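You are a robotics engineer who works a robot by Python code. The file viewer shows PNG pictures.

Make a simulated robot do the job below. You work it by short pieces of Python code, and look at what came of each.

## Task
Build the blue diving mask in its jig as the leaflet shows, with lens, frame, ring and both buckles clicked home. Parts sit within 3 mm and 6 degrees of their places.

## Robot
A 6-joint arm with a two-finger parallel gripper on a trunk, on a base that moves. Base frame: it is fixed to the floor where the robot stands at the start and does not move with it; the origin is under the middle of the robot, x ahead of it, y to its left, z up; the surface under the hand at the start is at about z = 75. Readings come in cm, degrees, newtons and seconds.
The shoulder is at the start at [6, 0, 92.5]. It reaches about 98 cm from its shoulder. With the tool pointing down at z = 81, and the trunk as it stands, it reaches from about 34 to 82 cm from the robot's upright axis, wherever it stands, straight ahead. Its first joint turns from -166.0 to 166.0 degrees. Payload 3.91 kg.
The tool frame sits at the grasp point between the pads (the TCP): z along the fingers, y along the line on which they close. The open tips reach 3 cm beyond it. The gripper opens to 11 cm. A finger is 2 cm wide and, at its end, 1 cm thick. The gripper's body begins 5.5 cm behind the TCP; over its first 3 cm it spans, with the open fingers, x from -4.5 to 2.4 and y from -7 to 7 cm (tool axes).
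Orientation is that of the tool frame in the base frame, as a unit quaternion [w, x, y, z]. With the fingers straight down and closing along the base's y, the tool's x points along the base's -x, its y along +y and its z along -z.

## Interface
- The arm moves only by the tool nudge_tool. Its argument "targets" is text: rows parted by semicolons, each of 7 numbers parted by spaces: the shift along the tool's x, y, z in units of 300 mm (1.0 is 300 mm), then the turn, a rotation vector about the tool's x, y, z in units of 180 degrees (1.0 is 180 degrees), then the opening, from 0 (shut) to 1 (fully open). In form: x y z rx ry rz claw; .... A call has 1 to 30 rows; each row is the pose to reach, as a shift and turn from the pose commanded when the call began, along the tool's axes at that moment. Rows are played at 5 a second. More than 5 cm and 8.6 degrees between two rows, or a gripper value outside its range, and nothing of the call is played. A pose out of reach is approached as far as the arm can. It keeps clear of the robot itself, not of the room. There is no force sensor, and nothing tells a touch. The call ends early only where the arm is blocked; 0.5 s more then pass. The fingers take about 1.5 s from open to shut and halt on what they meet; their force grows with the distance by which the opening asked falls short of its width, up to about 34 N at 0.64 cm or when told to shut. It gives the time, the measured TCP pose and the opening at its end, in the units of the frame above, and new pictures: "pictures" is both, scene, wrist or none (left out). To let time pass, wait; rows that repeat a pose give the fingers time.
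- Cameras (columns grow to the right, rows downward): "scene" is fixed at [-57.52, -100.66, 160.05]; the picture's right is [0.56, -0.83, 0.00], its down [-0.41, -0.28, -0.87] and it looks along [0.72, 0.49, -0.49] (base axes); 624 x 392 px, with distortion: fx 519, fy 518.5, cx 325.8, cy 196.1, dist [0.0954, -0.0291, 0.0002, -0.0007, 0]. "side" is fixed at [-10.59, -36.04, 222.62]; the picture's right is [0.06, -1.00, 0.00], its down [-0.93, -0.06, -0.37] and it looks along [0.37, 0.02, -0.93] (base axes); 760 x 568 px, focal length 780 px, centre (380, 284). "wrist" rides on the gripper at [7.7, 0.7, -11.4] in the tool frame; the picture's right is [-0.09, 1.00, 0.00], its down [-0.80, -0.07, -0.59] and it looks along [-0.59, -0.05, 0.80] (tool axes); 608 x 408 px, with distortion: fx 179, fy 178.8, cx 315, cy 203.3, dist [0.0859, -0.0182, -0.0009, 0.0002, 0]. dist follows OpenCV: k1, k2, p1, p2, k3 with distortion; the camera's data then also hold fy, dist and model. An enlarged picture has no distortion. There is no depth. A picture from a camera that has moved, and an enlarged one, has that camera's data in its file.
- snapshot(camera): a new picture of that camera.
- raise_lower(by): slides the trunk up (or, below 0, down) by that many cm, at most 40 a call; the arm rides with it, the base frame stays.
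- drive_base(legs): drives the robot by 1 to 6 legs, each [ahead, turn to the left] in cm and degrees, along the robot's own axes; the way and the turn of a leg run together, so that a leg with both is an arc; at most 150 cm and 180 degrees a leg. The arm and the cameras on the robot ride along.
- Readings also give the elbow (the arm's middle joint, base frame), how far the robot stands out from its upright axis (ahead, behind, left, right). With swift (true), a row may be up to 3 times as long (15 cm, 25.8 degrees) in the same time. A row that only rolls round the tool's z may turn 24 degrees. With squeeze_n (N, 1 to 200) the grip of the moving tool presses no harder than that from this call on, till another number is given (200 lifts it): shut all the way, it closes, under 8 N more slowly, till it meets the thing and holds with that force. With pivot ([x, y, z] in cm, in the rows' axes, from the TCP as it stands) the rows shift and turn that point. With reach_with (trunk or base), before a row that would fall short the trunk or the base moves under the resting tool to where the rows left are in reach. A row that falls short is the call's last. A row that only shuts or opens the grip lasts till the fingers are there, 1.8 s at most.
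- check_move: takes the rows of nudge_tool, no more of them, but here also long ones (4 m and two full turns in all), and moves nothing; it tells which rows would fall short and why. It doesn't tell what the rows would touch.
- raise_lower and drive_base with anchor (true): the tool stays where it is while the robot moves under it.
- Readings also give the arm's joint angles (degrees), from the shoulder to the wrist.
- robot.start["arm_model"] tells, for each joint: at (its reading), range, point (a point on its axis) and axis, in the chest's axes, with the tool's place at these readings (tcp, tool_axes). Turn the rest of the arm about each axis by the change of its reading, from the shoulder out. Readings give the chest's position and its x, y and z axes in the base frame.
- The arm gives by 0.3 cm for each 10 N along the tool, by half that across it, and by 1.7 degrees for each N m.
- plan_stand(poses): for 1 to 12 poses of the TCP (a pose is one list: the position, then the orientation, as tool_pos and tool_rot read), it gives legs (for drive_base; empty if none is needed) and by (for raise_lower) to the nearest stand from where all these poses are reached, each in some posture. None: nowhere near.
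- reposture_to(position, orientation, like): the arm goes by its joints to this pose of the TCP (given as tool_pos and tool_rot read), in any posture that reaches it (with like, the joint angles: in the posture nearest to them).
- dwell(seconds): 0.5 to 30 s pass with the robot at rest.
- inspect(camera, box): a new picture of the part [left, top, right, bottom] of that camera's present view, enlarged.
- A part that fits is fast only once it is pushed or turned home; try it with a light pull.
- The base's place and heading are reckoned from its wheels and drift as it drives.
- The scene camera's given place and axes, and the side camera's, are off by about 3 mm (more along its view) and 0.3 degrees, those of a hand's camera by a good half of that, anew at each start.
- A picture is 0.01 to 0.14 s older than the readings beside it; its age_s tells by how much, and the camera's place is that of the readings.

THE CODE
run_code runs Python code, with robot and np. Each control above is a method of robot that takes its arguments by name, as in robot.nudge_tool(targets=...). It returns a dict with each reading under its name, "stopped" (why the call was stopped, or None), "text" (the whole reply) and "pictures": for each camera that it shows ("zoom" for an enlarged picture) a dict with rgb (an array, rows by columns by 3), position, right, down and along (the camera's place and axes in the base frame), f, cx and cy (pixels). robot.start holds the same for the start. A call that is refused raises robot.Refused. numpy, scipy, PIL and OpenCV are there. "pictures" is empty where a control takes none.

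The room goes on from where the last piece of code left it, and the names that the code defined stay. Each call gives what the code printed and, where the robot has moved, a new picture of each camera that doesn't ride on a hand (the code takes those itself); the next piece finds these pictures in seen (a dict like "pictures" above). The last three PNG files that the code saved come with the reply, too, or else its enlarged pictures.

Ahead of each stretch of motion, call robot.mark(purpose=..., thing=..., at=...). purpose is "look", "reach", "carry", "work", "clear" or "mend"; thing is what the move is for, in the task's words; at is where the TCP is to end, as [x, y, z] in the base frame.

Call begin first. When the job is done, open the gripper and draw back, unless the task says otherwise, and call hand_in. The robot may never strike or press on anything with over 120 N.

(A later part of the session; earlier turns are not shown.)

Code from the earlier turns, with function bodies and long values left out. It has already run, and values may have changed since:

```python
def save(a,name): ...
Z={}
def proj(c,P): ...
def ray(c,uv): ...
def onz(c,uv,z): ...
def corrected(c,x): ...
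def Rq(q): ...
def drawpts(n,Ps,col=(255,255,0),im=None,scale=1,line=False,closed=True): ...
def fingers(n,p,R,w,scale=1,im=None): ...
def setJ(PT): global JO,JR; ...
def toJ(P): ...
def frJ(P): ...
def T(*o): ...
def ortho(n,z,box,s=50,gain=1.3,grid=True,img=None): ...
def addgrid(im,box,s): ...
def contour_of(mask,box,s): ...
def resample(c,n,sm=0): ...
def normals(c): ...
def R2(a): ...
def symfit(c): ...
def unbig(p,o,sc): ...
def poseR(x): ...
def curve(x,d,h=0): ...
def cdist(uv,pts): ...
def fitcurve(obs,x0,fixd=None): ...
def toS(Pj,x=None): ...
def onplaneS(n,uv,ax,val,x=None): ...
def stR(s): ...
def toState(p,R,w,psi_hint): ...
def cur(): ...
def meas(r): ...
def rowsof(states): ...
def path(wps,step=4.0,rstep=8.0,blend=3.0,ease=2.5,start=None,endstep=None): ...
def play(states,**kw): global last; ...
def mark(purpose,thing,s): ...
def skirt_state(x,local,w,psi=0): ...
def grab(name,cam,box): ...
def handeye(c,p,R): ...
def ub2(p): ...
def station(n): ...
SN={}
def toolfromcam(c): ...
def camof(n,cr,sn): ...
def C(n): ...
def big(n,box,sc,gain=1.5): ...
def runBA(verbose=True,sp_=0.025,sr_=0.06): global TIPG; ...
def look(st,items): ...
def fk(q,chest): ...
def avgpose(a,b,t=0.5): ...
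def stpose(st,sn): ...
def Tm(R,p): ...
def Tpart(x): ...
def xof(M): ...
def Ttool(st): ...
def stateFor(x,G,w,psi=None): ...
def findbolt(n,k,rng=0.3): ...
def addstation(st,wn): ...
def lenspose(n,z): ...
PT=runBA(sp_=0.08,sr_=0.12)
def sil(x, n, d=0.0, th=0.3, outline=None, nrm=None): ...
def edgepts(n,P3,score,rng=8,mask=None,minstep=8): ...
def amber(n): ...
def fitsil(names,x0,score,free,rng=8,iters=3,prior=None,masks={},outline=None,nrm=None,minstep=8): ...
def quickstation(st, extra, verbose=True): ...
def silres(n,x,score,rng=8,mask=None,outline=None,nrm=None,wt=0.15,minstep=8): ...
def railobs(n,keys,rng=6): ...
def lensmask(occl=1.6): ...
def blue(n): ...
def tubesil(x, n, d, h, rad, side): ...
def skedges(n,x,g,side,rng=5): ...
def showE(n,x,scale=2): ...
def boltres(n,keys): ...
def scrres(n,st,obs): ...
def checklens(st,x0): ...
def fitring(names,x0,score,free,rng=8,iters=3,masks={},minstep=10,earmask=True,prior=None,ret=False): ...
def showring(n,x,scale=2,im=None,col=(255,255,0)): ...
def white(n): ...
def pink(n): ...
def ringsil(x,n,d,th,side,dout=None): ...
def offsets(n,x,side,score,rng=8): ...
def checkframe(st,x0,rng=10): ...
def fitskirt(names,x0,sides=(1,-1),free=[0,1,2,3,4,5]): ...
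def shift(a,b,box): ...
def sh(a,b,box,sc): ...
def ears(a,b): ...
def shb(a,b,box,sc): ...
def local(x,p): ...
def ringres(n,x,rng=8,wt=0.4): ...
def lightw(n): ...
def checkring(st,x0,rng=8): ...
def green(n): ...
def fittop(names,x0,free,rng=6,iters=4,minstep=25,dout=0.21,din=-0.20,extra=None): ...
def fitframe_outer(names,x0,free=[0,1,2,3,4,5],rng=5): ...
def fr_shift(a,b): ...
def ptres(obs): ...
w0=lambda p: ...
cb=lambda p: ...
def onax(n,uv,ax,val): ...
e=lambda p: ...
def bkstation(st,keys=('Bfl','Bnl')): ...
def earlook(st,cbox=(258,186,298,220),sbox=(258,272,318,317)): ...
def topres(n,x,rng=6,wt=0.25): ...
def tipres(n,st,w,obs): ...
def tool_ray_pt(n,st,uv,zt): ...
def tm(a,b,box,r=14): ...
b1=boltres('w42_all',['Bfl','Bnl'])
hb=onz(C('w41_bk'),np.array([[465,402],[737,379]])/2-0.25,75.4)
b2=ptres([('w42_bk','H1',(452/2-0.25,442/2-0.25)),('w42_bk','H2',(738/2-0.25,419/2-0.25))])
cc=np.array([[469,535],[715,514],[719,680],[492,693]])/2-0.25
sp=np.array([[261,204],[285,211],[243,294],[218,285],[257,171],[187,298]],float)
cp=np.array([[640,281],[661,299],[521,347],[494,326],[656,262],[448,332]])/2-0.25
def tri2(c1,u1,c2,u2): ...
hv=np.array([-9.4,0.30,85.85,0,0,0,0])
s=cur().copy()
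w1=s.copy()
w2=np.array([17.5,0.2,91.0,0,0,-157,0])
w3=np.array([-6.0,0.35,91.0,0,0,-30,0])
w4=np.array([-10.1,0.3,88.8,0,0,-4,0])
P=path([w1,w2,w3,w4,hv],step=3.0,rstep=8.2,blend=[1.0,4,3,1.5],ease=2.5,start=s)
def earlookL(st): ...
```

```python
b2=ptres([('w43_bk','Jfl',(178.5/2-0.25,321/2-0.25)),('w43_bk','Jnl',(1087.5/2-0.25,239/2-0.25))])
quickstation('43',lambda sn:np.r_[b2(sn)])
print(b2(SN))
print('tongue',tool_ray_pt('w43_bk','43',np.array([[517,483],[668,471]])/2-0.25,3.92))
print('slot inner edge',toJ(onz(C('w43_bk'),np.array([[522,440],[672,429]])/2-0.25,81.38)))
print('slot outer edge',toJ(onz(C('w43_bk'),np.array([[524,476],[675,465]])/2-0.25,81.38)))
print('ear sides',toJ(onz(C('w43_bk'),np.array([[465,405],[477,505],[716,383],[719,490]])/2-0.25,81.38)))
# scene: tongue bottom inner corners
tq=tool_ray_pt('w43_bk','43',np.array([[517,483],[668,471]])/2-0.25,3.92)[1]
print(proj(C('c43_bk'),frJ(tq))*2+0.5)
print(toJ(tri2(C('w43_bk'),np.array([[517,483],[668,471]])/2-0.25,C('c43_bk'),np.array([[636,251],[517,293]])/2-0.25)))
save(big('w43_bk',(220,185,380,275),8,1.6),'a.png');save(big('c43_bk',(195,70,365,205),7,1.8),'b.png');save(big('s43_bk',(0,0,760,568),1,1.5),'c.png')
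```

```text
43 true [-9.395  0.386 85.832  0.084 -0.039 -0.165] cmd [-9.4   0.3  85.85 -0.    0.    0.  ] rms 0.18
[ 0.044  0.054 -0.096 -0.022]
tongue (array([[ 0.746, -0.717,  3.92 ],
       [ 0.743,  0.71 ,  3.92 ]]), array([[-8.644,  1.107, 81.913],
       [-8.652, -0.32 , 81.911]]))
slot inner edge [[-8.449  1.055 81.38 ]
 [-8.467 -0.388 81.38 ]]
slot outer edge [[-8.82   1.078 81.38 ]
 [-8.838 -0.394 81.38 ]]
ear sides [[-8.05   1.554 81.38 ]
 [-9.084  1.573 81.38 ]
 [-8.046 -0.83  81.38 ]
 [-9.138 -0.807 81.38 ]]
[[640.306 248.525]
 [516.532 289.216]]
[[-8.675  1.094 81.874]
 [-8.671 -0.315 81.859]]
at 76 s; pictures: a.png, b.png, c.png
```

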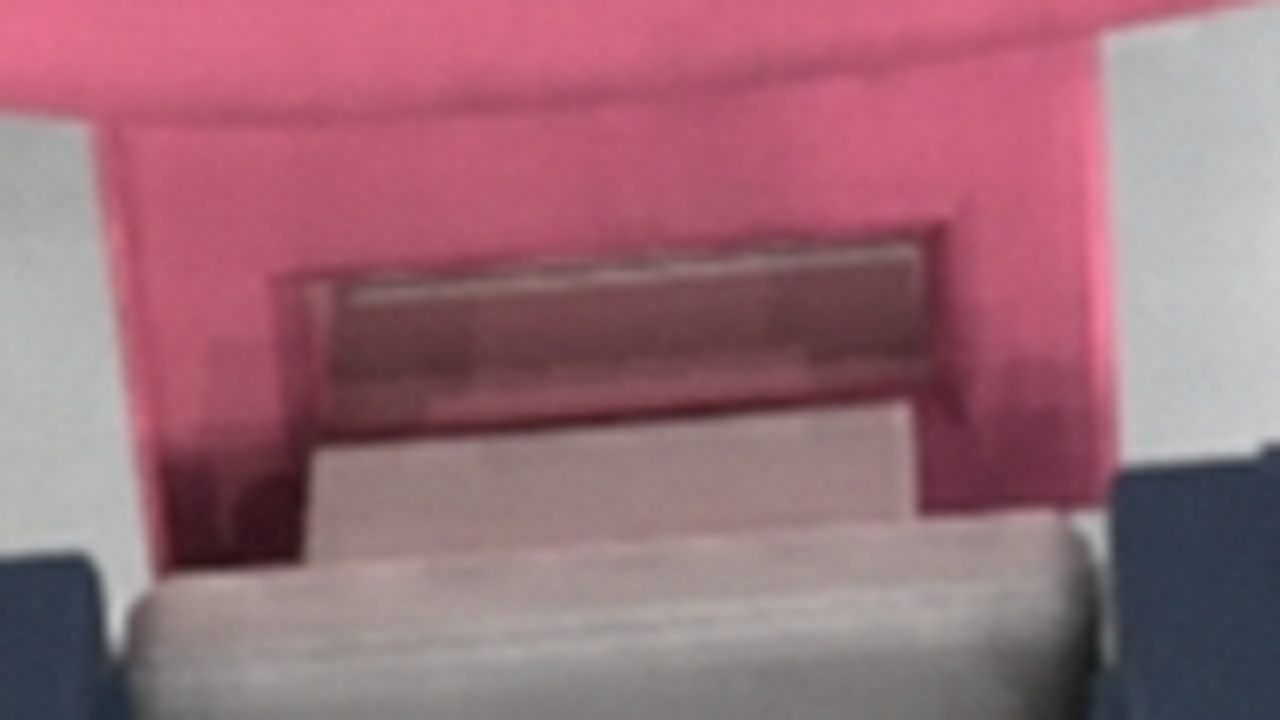

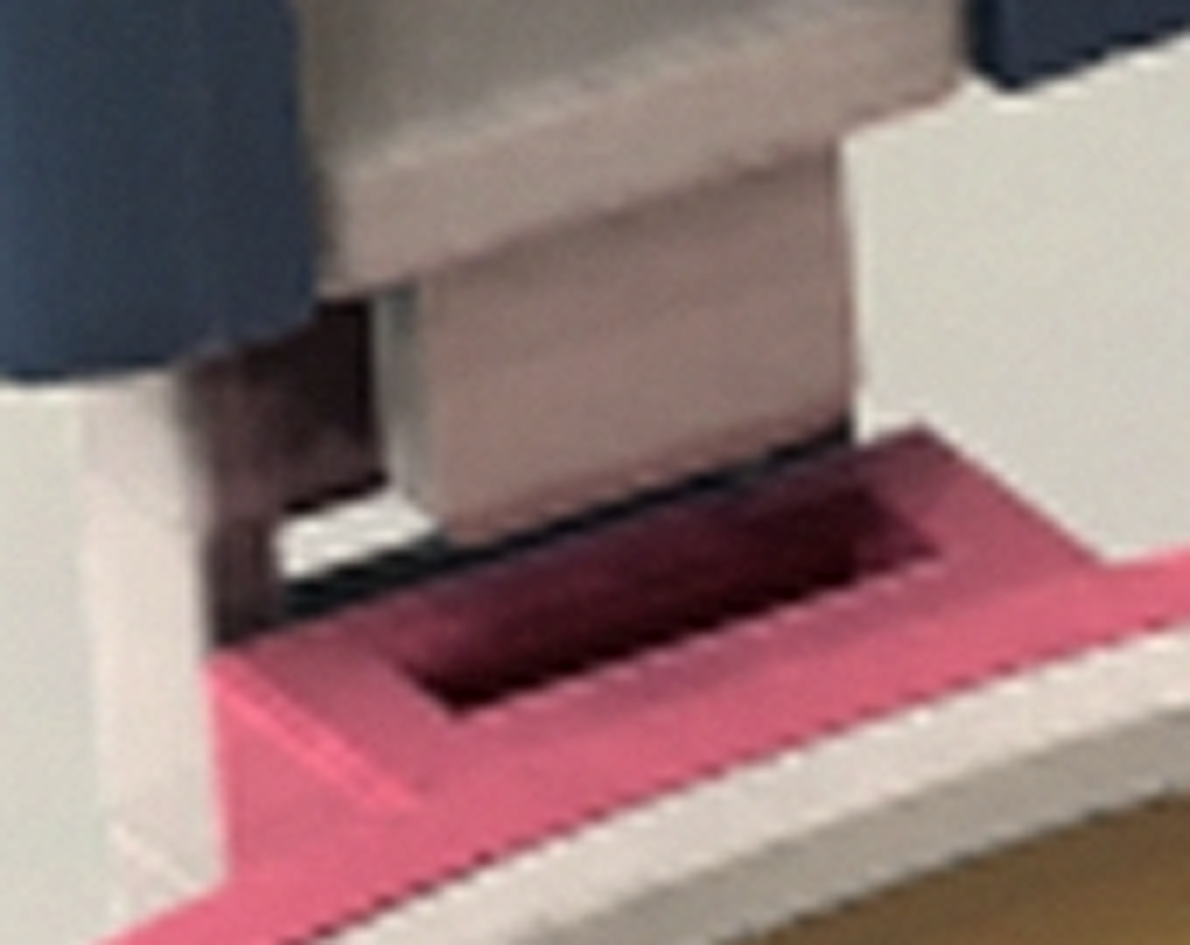

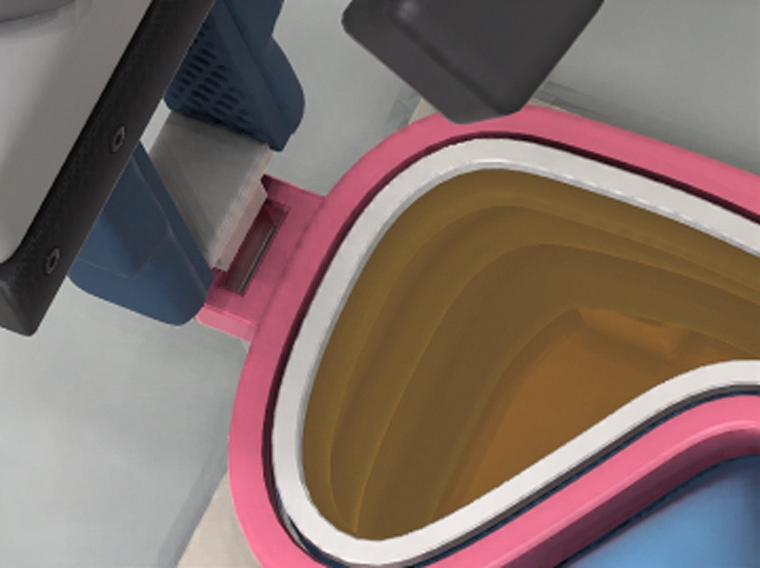

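```python
a=np.array([-9.26,0.28,85.65,0,0,0,0]); b=np.array([-9.24,0.275,85.4,0,0,0,0]); c_=np.array([-9.24,0.275,85.1,0,0,0,0])
mark('carry','buckle',c_)
play([a,b,c_],squeeze_n=22)
earlookL(44)
b2=boltres('w44_bk',['Jnl'])
for nm,bx in dict(tongue=(245,105,322,135),frame_end=(140,230,260,350),ear=(222,160,260,190)).items():
    print('  ',nm,tm('c43_bk','c44_bk',bx,40))
save(big('c44_bk',(195,70,365,205),7,1.8),'c.png')
```

```text
t 77.3 rows 3 stopped None 
 cmd [-9.24   0.275 85.1    0.     0.     0.     0.   ] 
 got [-9.228  0.332 85.24   0.16   0.026 -0.274  2.09 ] [-3.5, 14.9, 0.0, 122.1, -0.1, 42.9, -67.6] [-0.09, 0.06, 92.43]
[('Jnl', np.float64(3.5), array([ 0.04, -0.05, -0.  ]))]
   tongue [-1.92 -5.23  0.57]
   frame_end [ 0.08 -0.06  1.  ]
   ear [0.9  1.94 0.9 ]
at 77 s; pictures: scene, side, a.png, b.png, c.png
```

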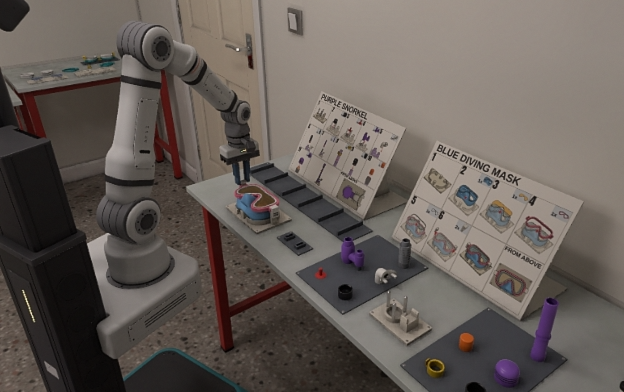

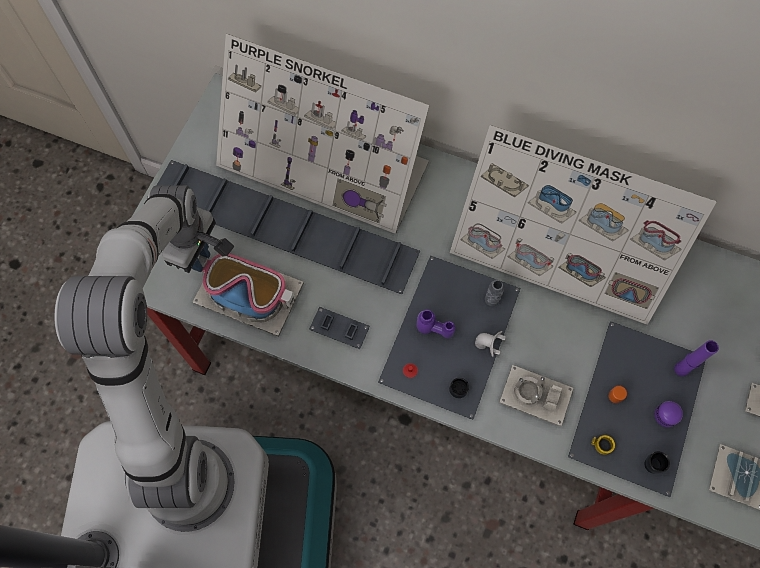

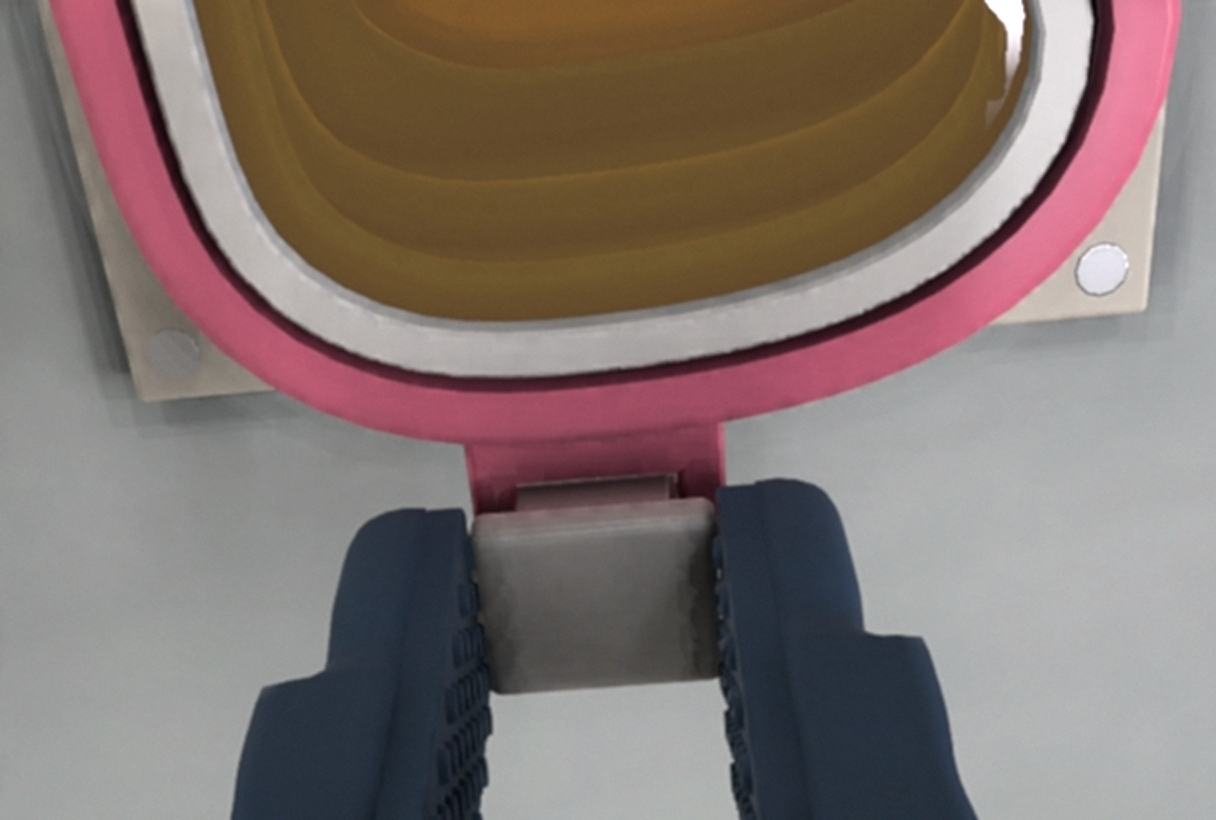

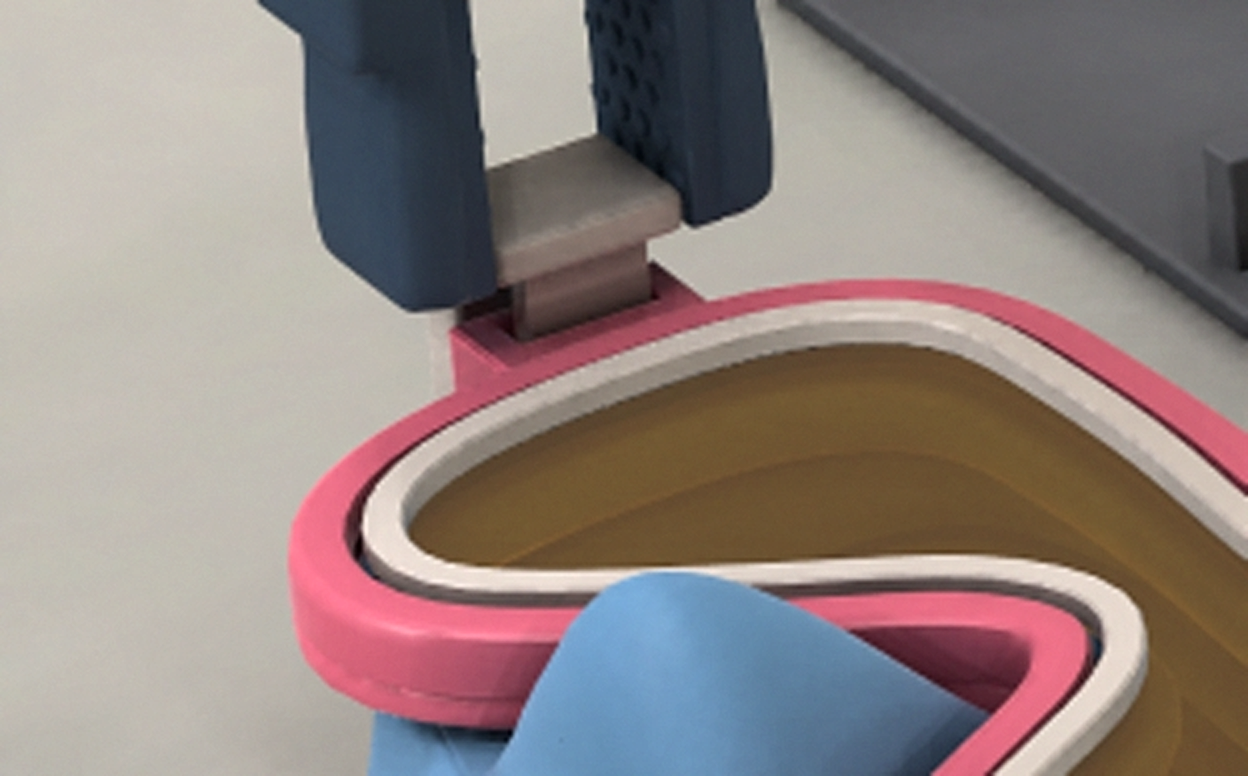

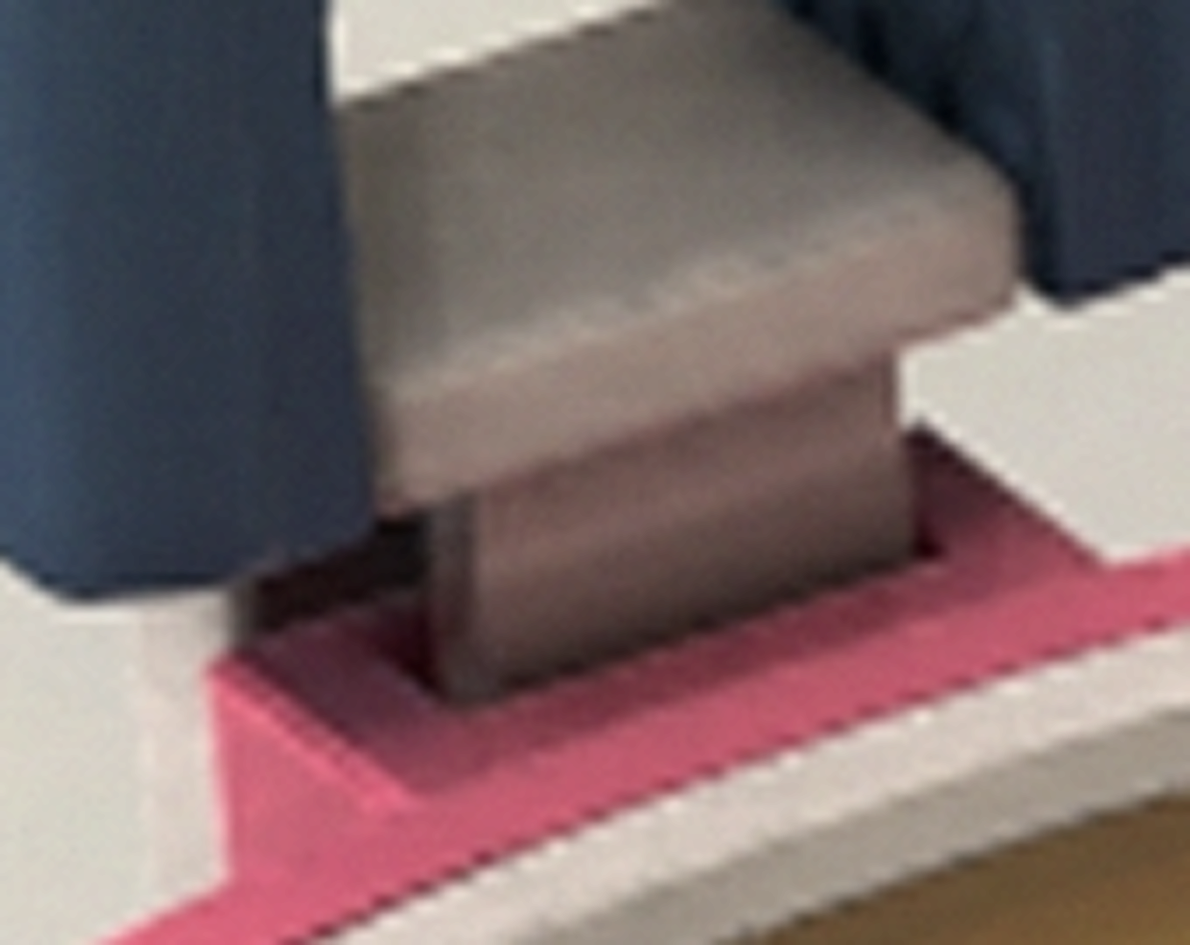

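```python
b2=ptres([('w44_bk','Jfl',(173.5/2-0.25,353/2-0.25)),('w44_bk','Jnl',(1102/2-0.25,269/2-0.25))])
quickstation('44',lambda sn:np.r_[b2(sn)])
rows=[np.array([-9.24,0.25,z,0,0,0,0]) for z in (84.85,84.6,84.35,84.1,83.8)]
mark('work','buckle',rows[-1])
play(rows,squeeze_n=22)
earlookL(45)
for nm,bx in dict(cap=(255,72,345,120),finger=(340,30,395,112),frame_end=(140,230,260,350),nose=(290,280,420,350)).items():
    print('  ',nm,tm('c44_bk','c45_bk',bx,40))
c=C('c45_bk'); print(proj(c,frJ(np.array([[-9.3,0.4,82.],[-9.3,0.4,81.],[-8.3,0.4,82.],[-9.3,1.4,82.]]))))
save(big('c45_bk',(195,90,365,225),7,1.8),'c.png')
```

```text
44 true [-9.25   0.415 85.162  0.099 -0.084 -0.23 ] cmd [-9.24   0.275 85.1   -0.     0.     0.   ] rms 0.27
t 78.7 rows 5 stopped None 
 cmd [-9.24  0.25 83.8   0.    0.    0.    0.  ] 
 got [-9.38   0.25  84.37   0.599 -0.15  -0.273  2.11 ] [-3.8, 15.7, 0.0, 122.6, -0.5, 41.3, -67.0] [-0.17, 0.06, 92.52]
   cap [-3.38 30.73  0.76]
   finger [-3.65 31.77  0.99]
   frame_end [-2.9  -0.61  0.98]
   nose [-2.34 -2.8   0.94]
[[273.015 118.199]
 [277.007 161.349]
 [297.501 136.735]
 [316.065 104.043]]
at 79 s; pictures: scene, side, a.png, b.png, c.png
```

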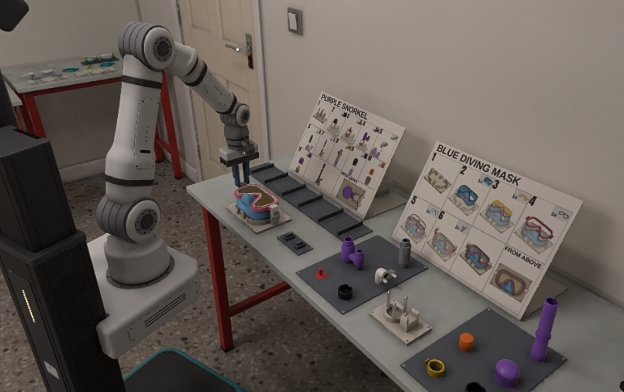

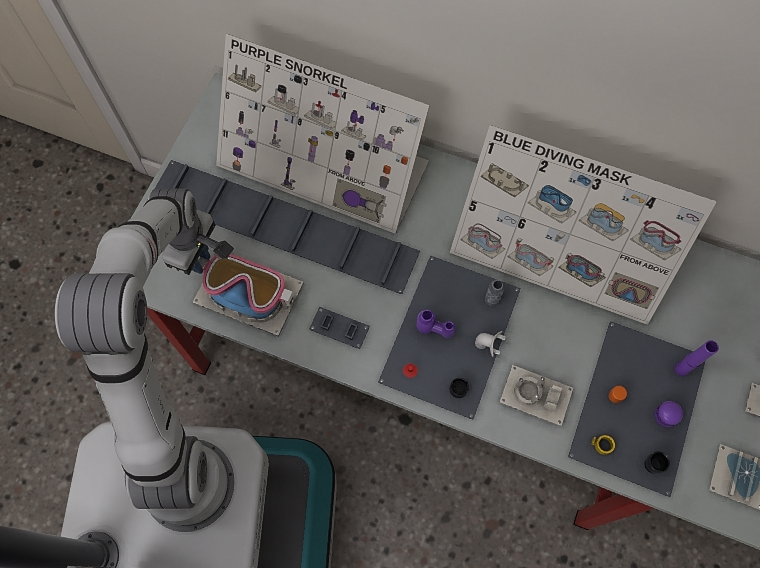

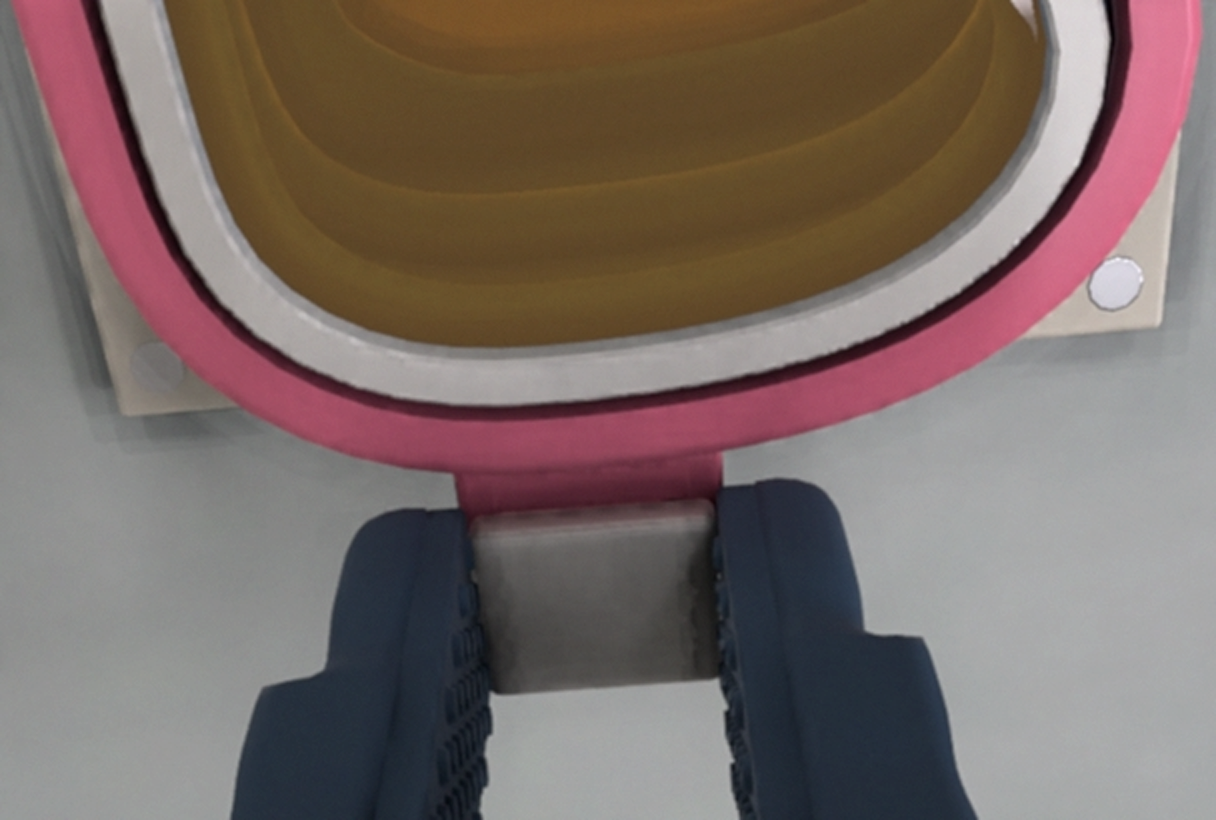

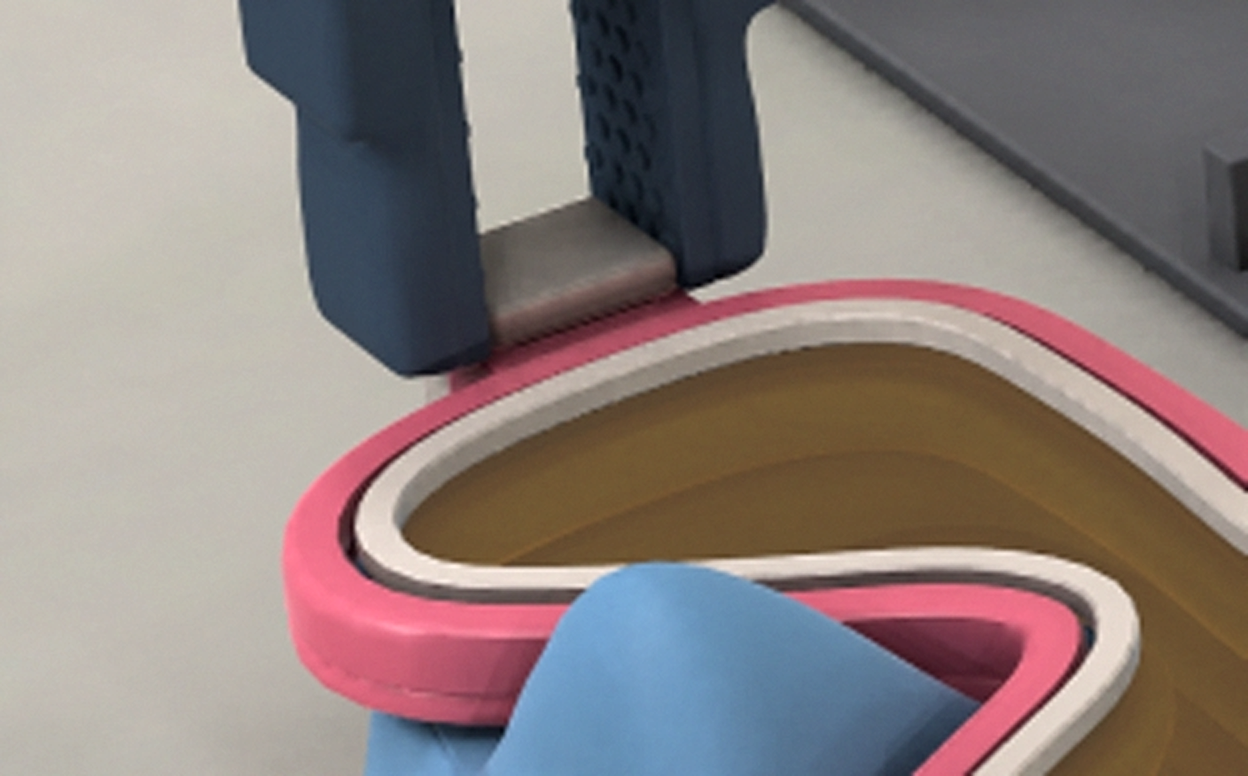

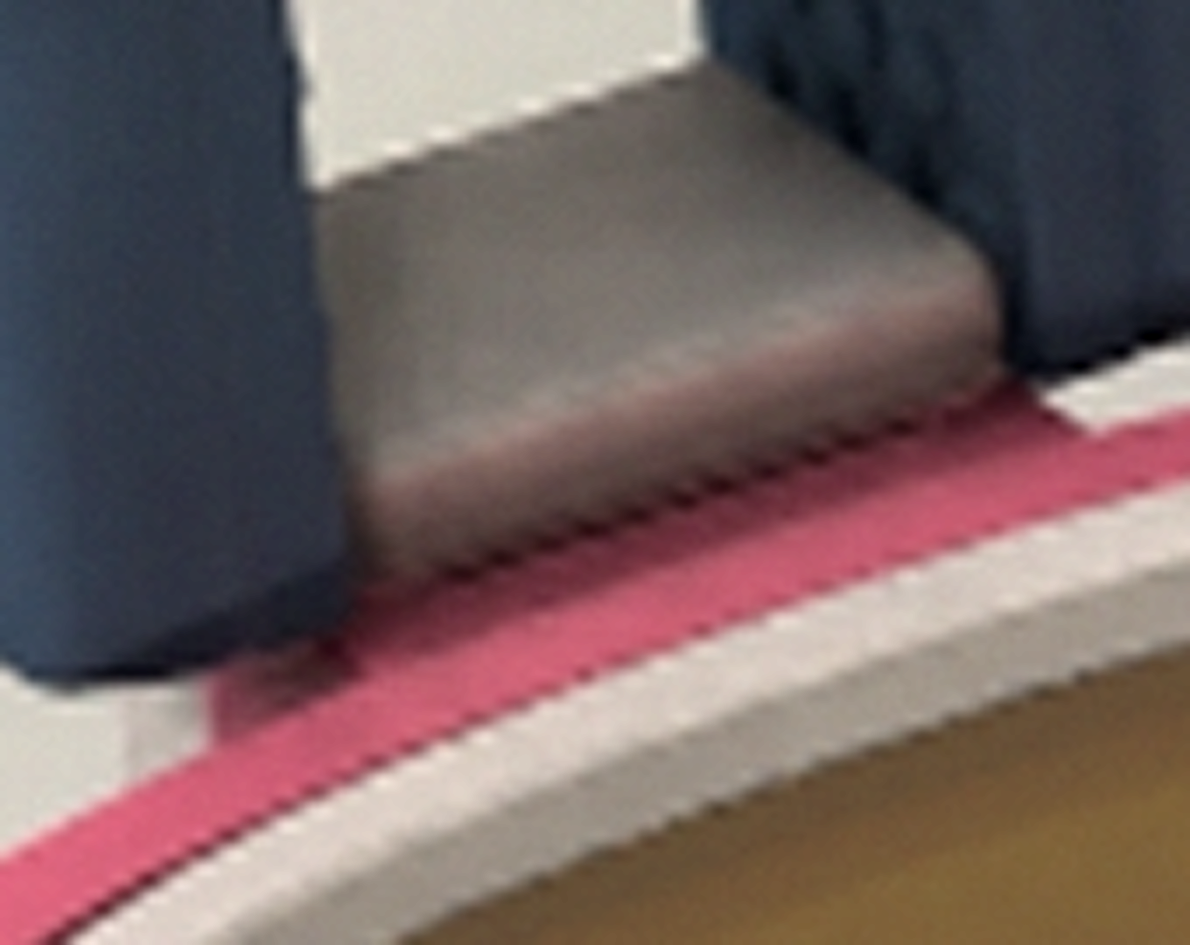

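```python
rows=[np.array([-9.24,0.25,z,0,0,0,0]) for z in (84.15,84.5,84.8)]
mark('work','buckle',rows[-1])
play(rows,squeeze_n=22)
earlookL(46)
for nm,bx in dict(cap=(250,104,340,150),finger=(340,60,392,143),frame_end=(140,230,260,350),ring=(350,135,520,180),nose=(290,280,420,350)).items():
    print('  ',nm,tm('c45_bk','c46_bk',bx,40))
for nm,bx in dict(ear=(215,200,380,245),cap=(240,250,355,345),ringL=(60,60,160,200)).items():
    print('  w',nm,tm('w45_bk','w46_bk',bx,20))
save(big('c46_bk',(195,90,365,225),7,1.8),'c.png')
```

```text
t 79.7 rows 3 stopped None 
 cmd [-9.24  0.25 84.8   0.    0.    0.    0.  ] 
 got [-9.177  0.275 84.76   0.134  0.186 -0.274  2.08 ] [-3.5, 15.1, 0.0, 122.6, 0.2, 42.1, -68.0] [0.05, -0.04, 92.39]
   cap [ -0.89 -14.45   0.99]
   finger [ -0.2  -14.09   1.  ]
   frame_end [ -0.48 -11.99   0.99]
   ring [ -2.05 -12.92   0.99]
   nose [  0.22 -10.36   0.95]
  w ear [-0.22 -0.26  0.99]
  w cap [-0.27 -0.02  0.99]
  w ringL [ 0.17 -0.21  1.  ]
at 80 s; pictures: scene, side, a.png, b.png, c.png
```

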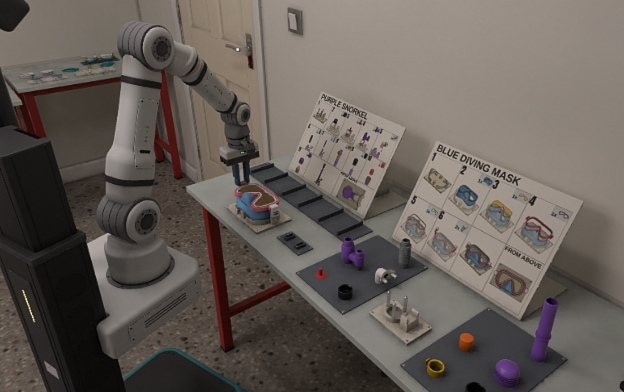

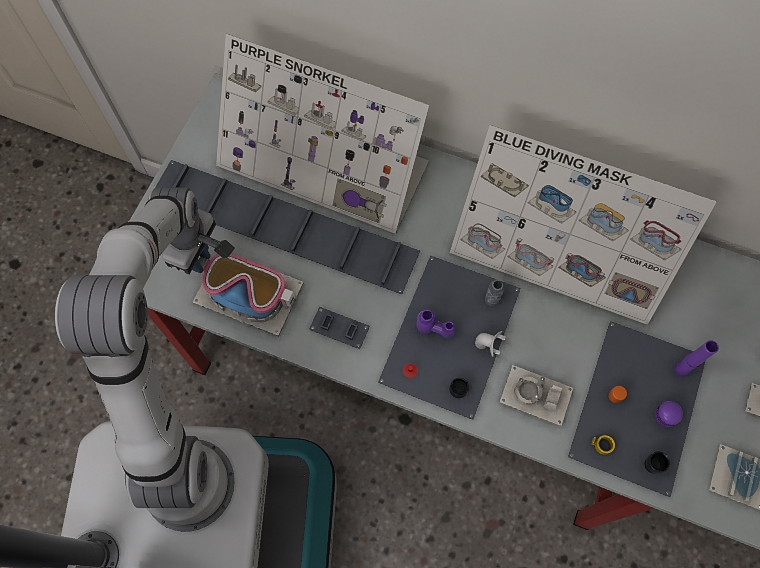

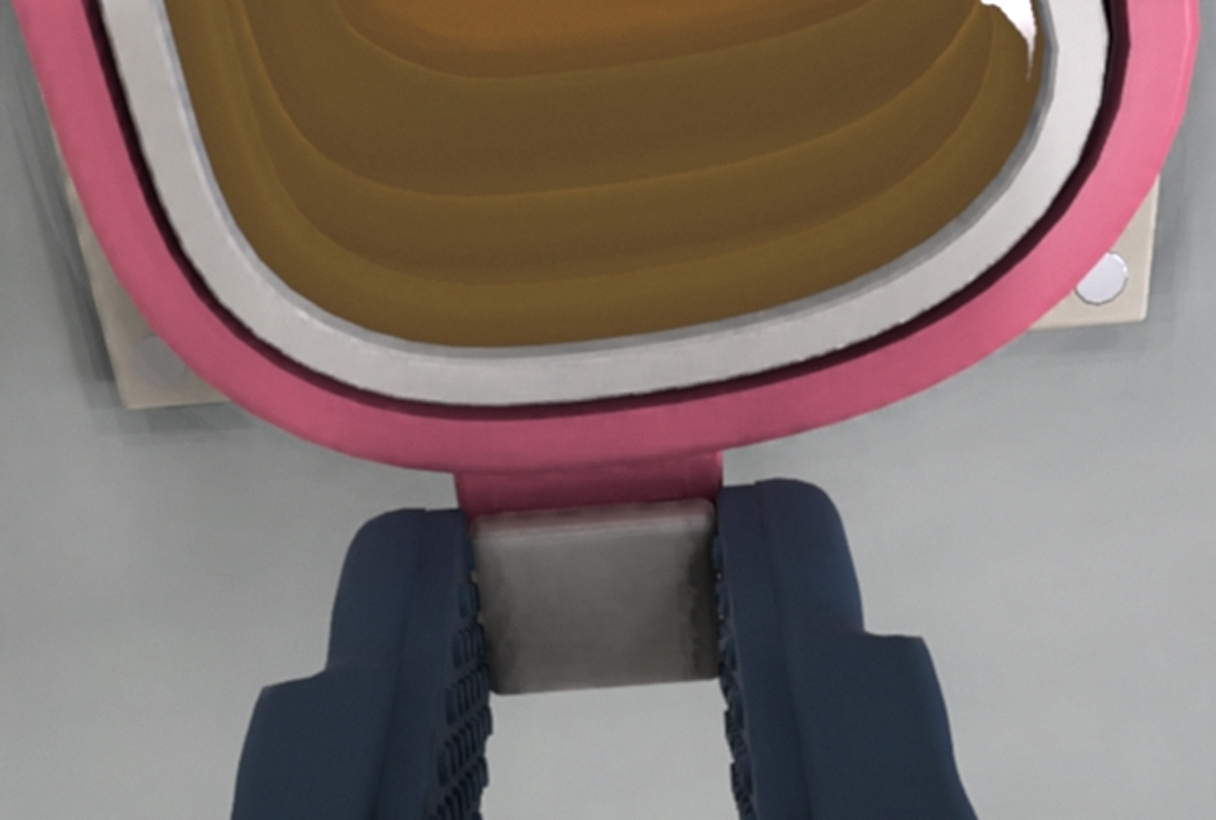

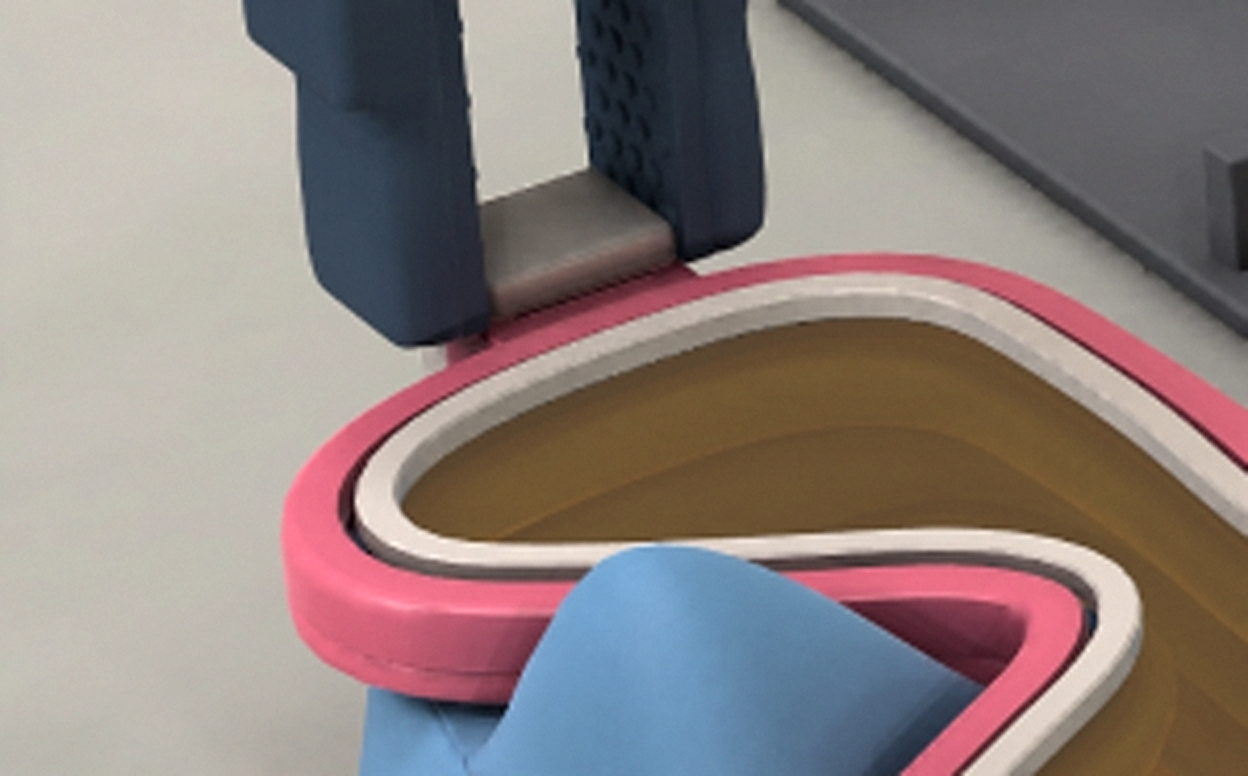

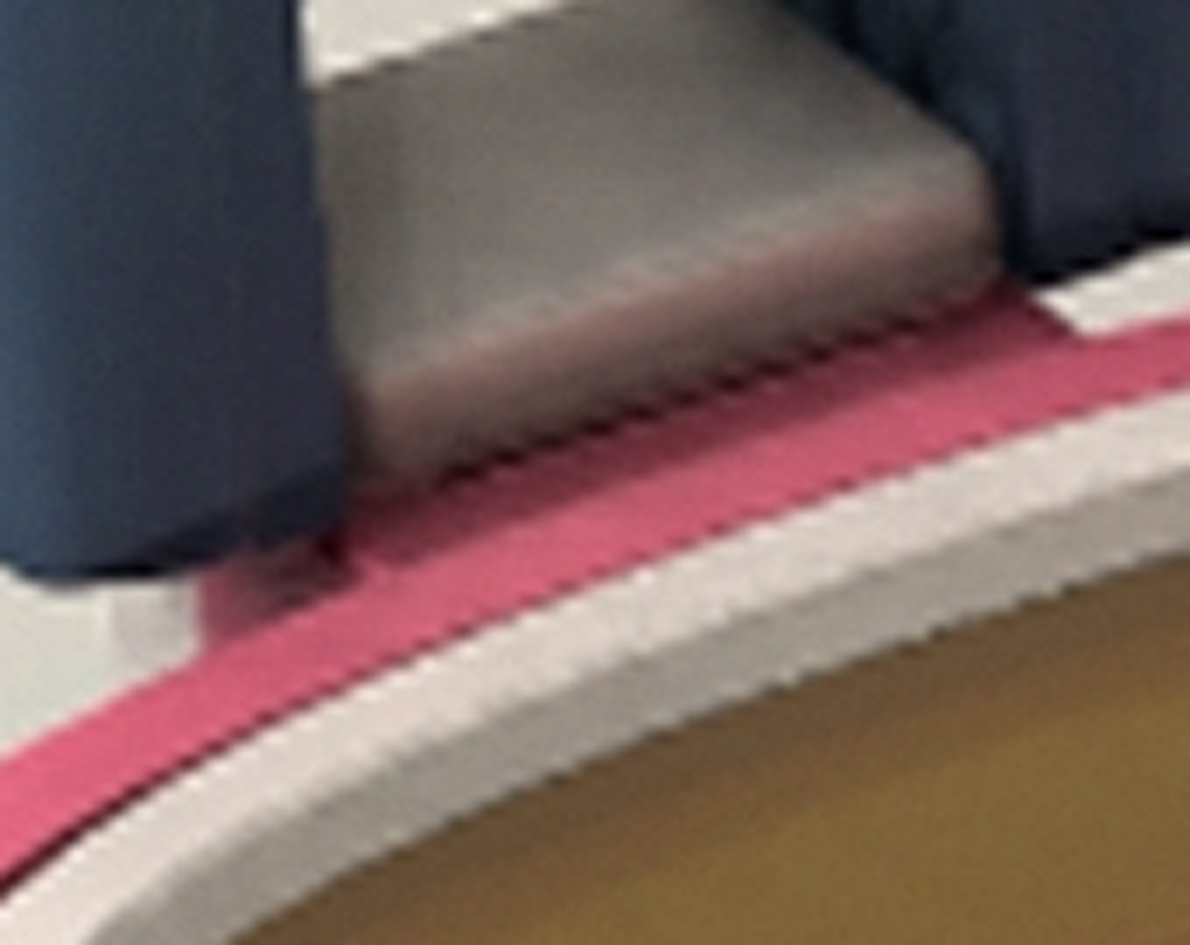

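```python
rows=[np.array([-9.21,0.26,84.55,0,0,0,0]),np.array([-9.2,0.26,84.3,0,0,0,0])]
mark('work','buckle',rows[-1])
play(rows,squeeze_n=22)
o=rows[-1].copy(); o[6]=4.0
end=np.array([-15.0,0.0,97.0,0,0,0,7.0])
mark('clear','diving mask',end)
play([o],squeeze_n=200)
u1=o.copy(); u1[2]=88.0; u1[0]=-9.8; u1[6]=4.5
P=path([u1,end],step=3.5,blend=2.0,ease=2.0); print(P.round(2))
play(P,squeeze_n=200)
look(47,[('m','scene',[222,172,292,232]),('m','side',[190,245,305,335]),('le','scene',[228,175,262,200]),('bk','scene',[258,186,298,220]),('le','side',[190,245,240,290]),('bk','side',[258,272,318,317]),('all','wrist',[170,0,470,230])])
save(big('c47_m',(0,0,624,388),2,1.4),'a.png');save(big('s47_m',(0,0,760,568),2,1.3),'b.png');save(big('w47_all',(0,0,608,410),2,1.3),'c.png')
```

```text
t 80.4 rows 2 stopped None 
 cmd [-9.2   0.26 84.3   0.    0.    0.    0.  ] 
 got [-9.218  0.209 84.52   0.134  0.186 -0.274  2.08 ] [-3.5, 15.5, 0.0, 122.7, 0.1, 41.5, -67.8] [0.03, -0.03, 92.4]
t 81.2 rows 1 stopped None 
 cmd [-9.2   0.26 84.3   0.    0.    0.    4.  ] 
 got [-9.199  0.247 84.36   0.16   0.026 -0.274  4.02 ] [-3.5, 15.5, 0.0, 123.0, 0.1, 41.3, -67.9] [0.04, -0.04, 92.39]
[[ -9.31   0.26  85.     0.     0.     0.     4.09]
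 [ -9.7    0.26  87.07   0.     0.     0.     4.39]
 [-10.77   0.21  89.68   0.     0.     0.     4.97]
 [-12.18   0.14  92.12   0.     0.     0.     5.64]
 [-13.59   0.07  94.56   0.     0.     0.     6.32]
 [-14.65   0.02  96.39   0.     0.     0.     6.83]
 [-15.     0.    97.     0.     0.     0.     7.  ]]
t 83.4 rows 7 stopped None 
 cmd [-15.   0.  97.   0.   0.   0.   7.] 
 got [-14.894  -0.069  97.12   -0.186   0.134  -0.273   7.3  ] [-10.5, 8.5, 0.0, 109.2, 0.2, 62.4, -60.8] [0.04, -0.04, 92.39]
at 83 s; pictures: scene, side, a.png, b.png, c.png
```

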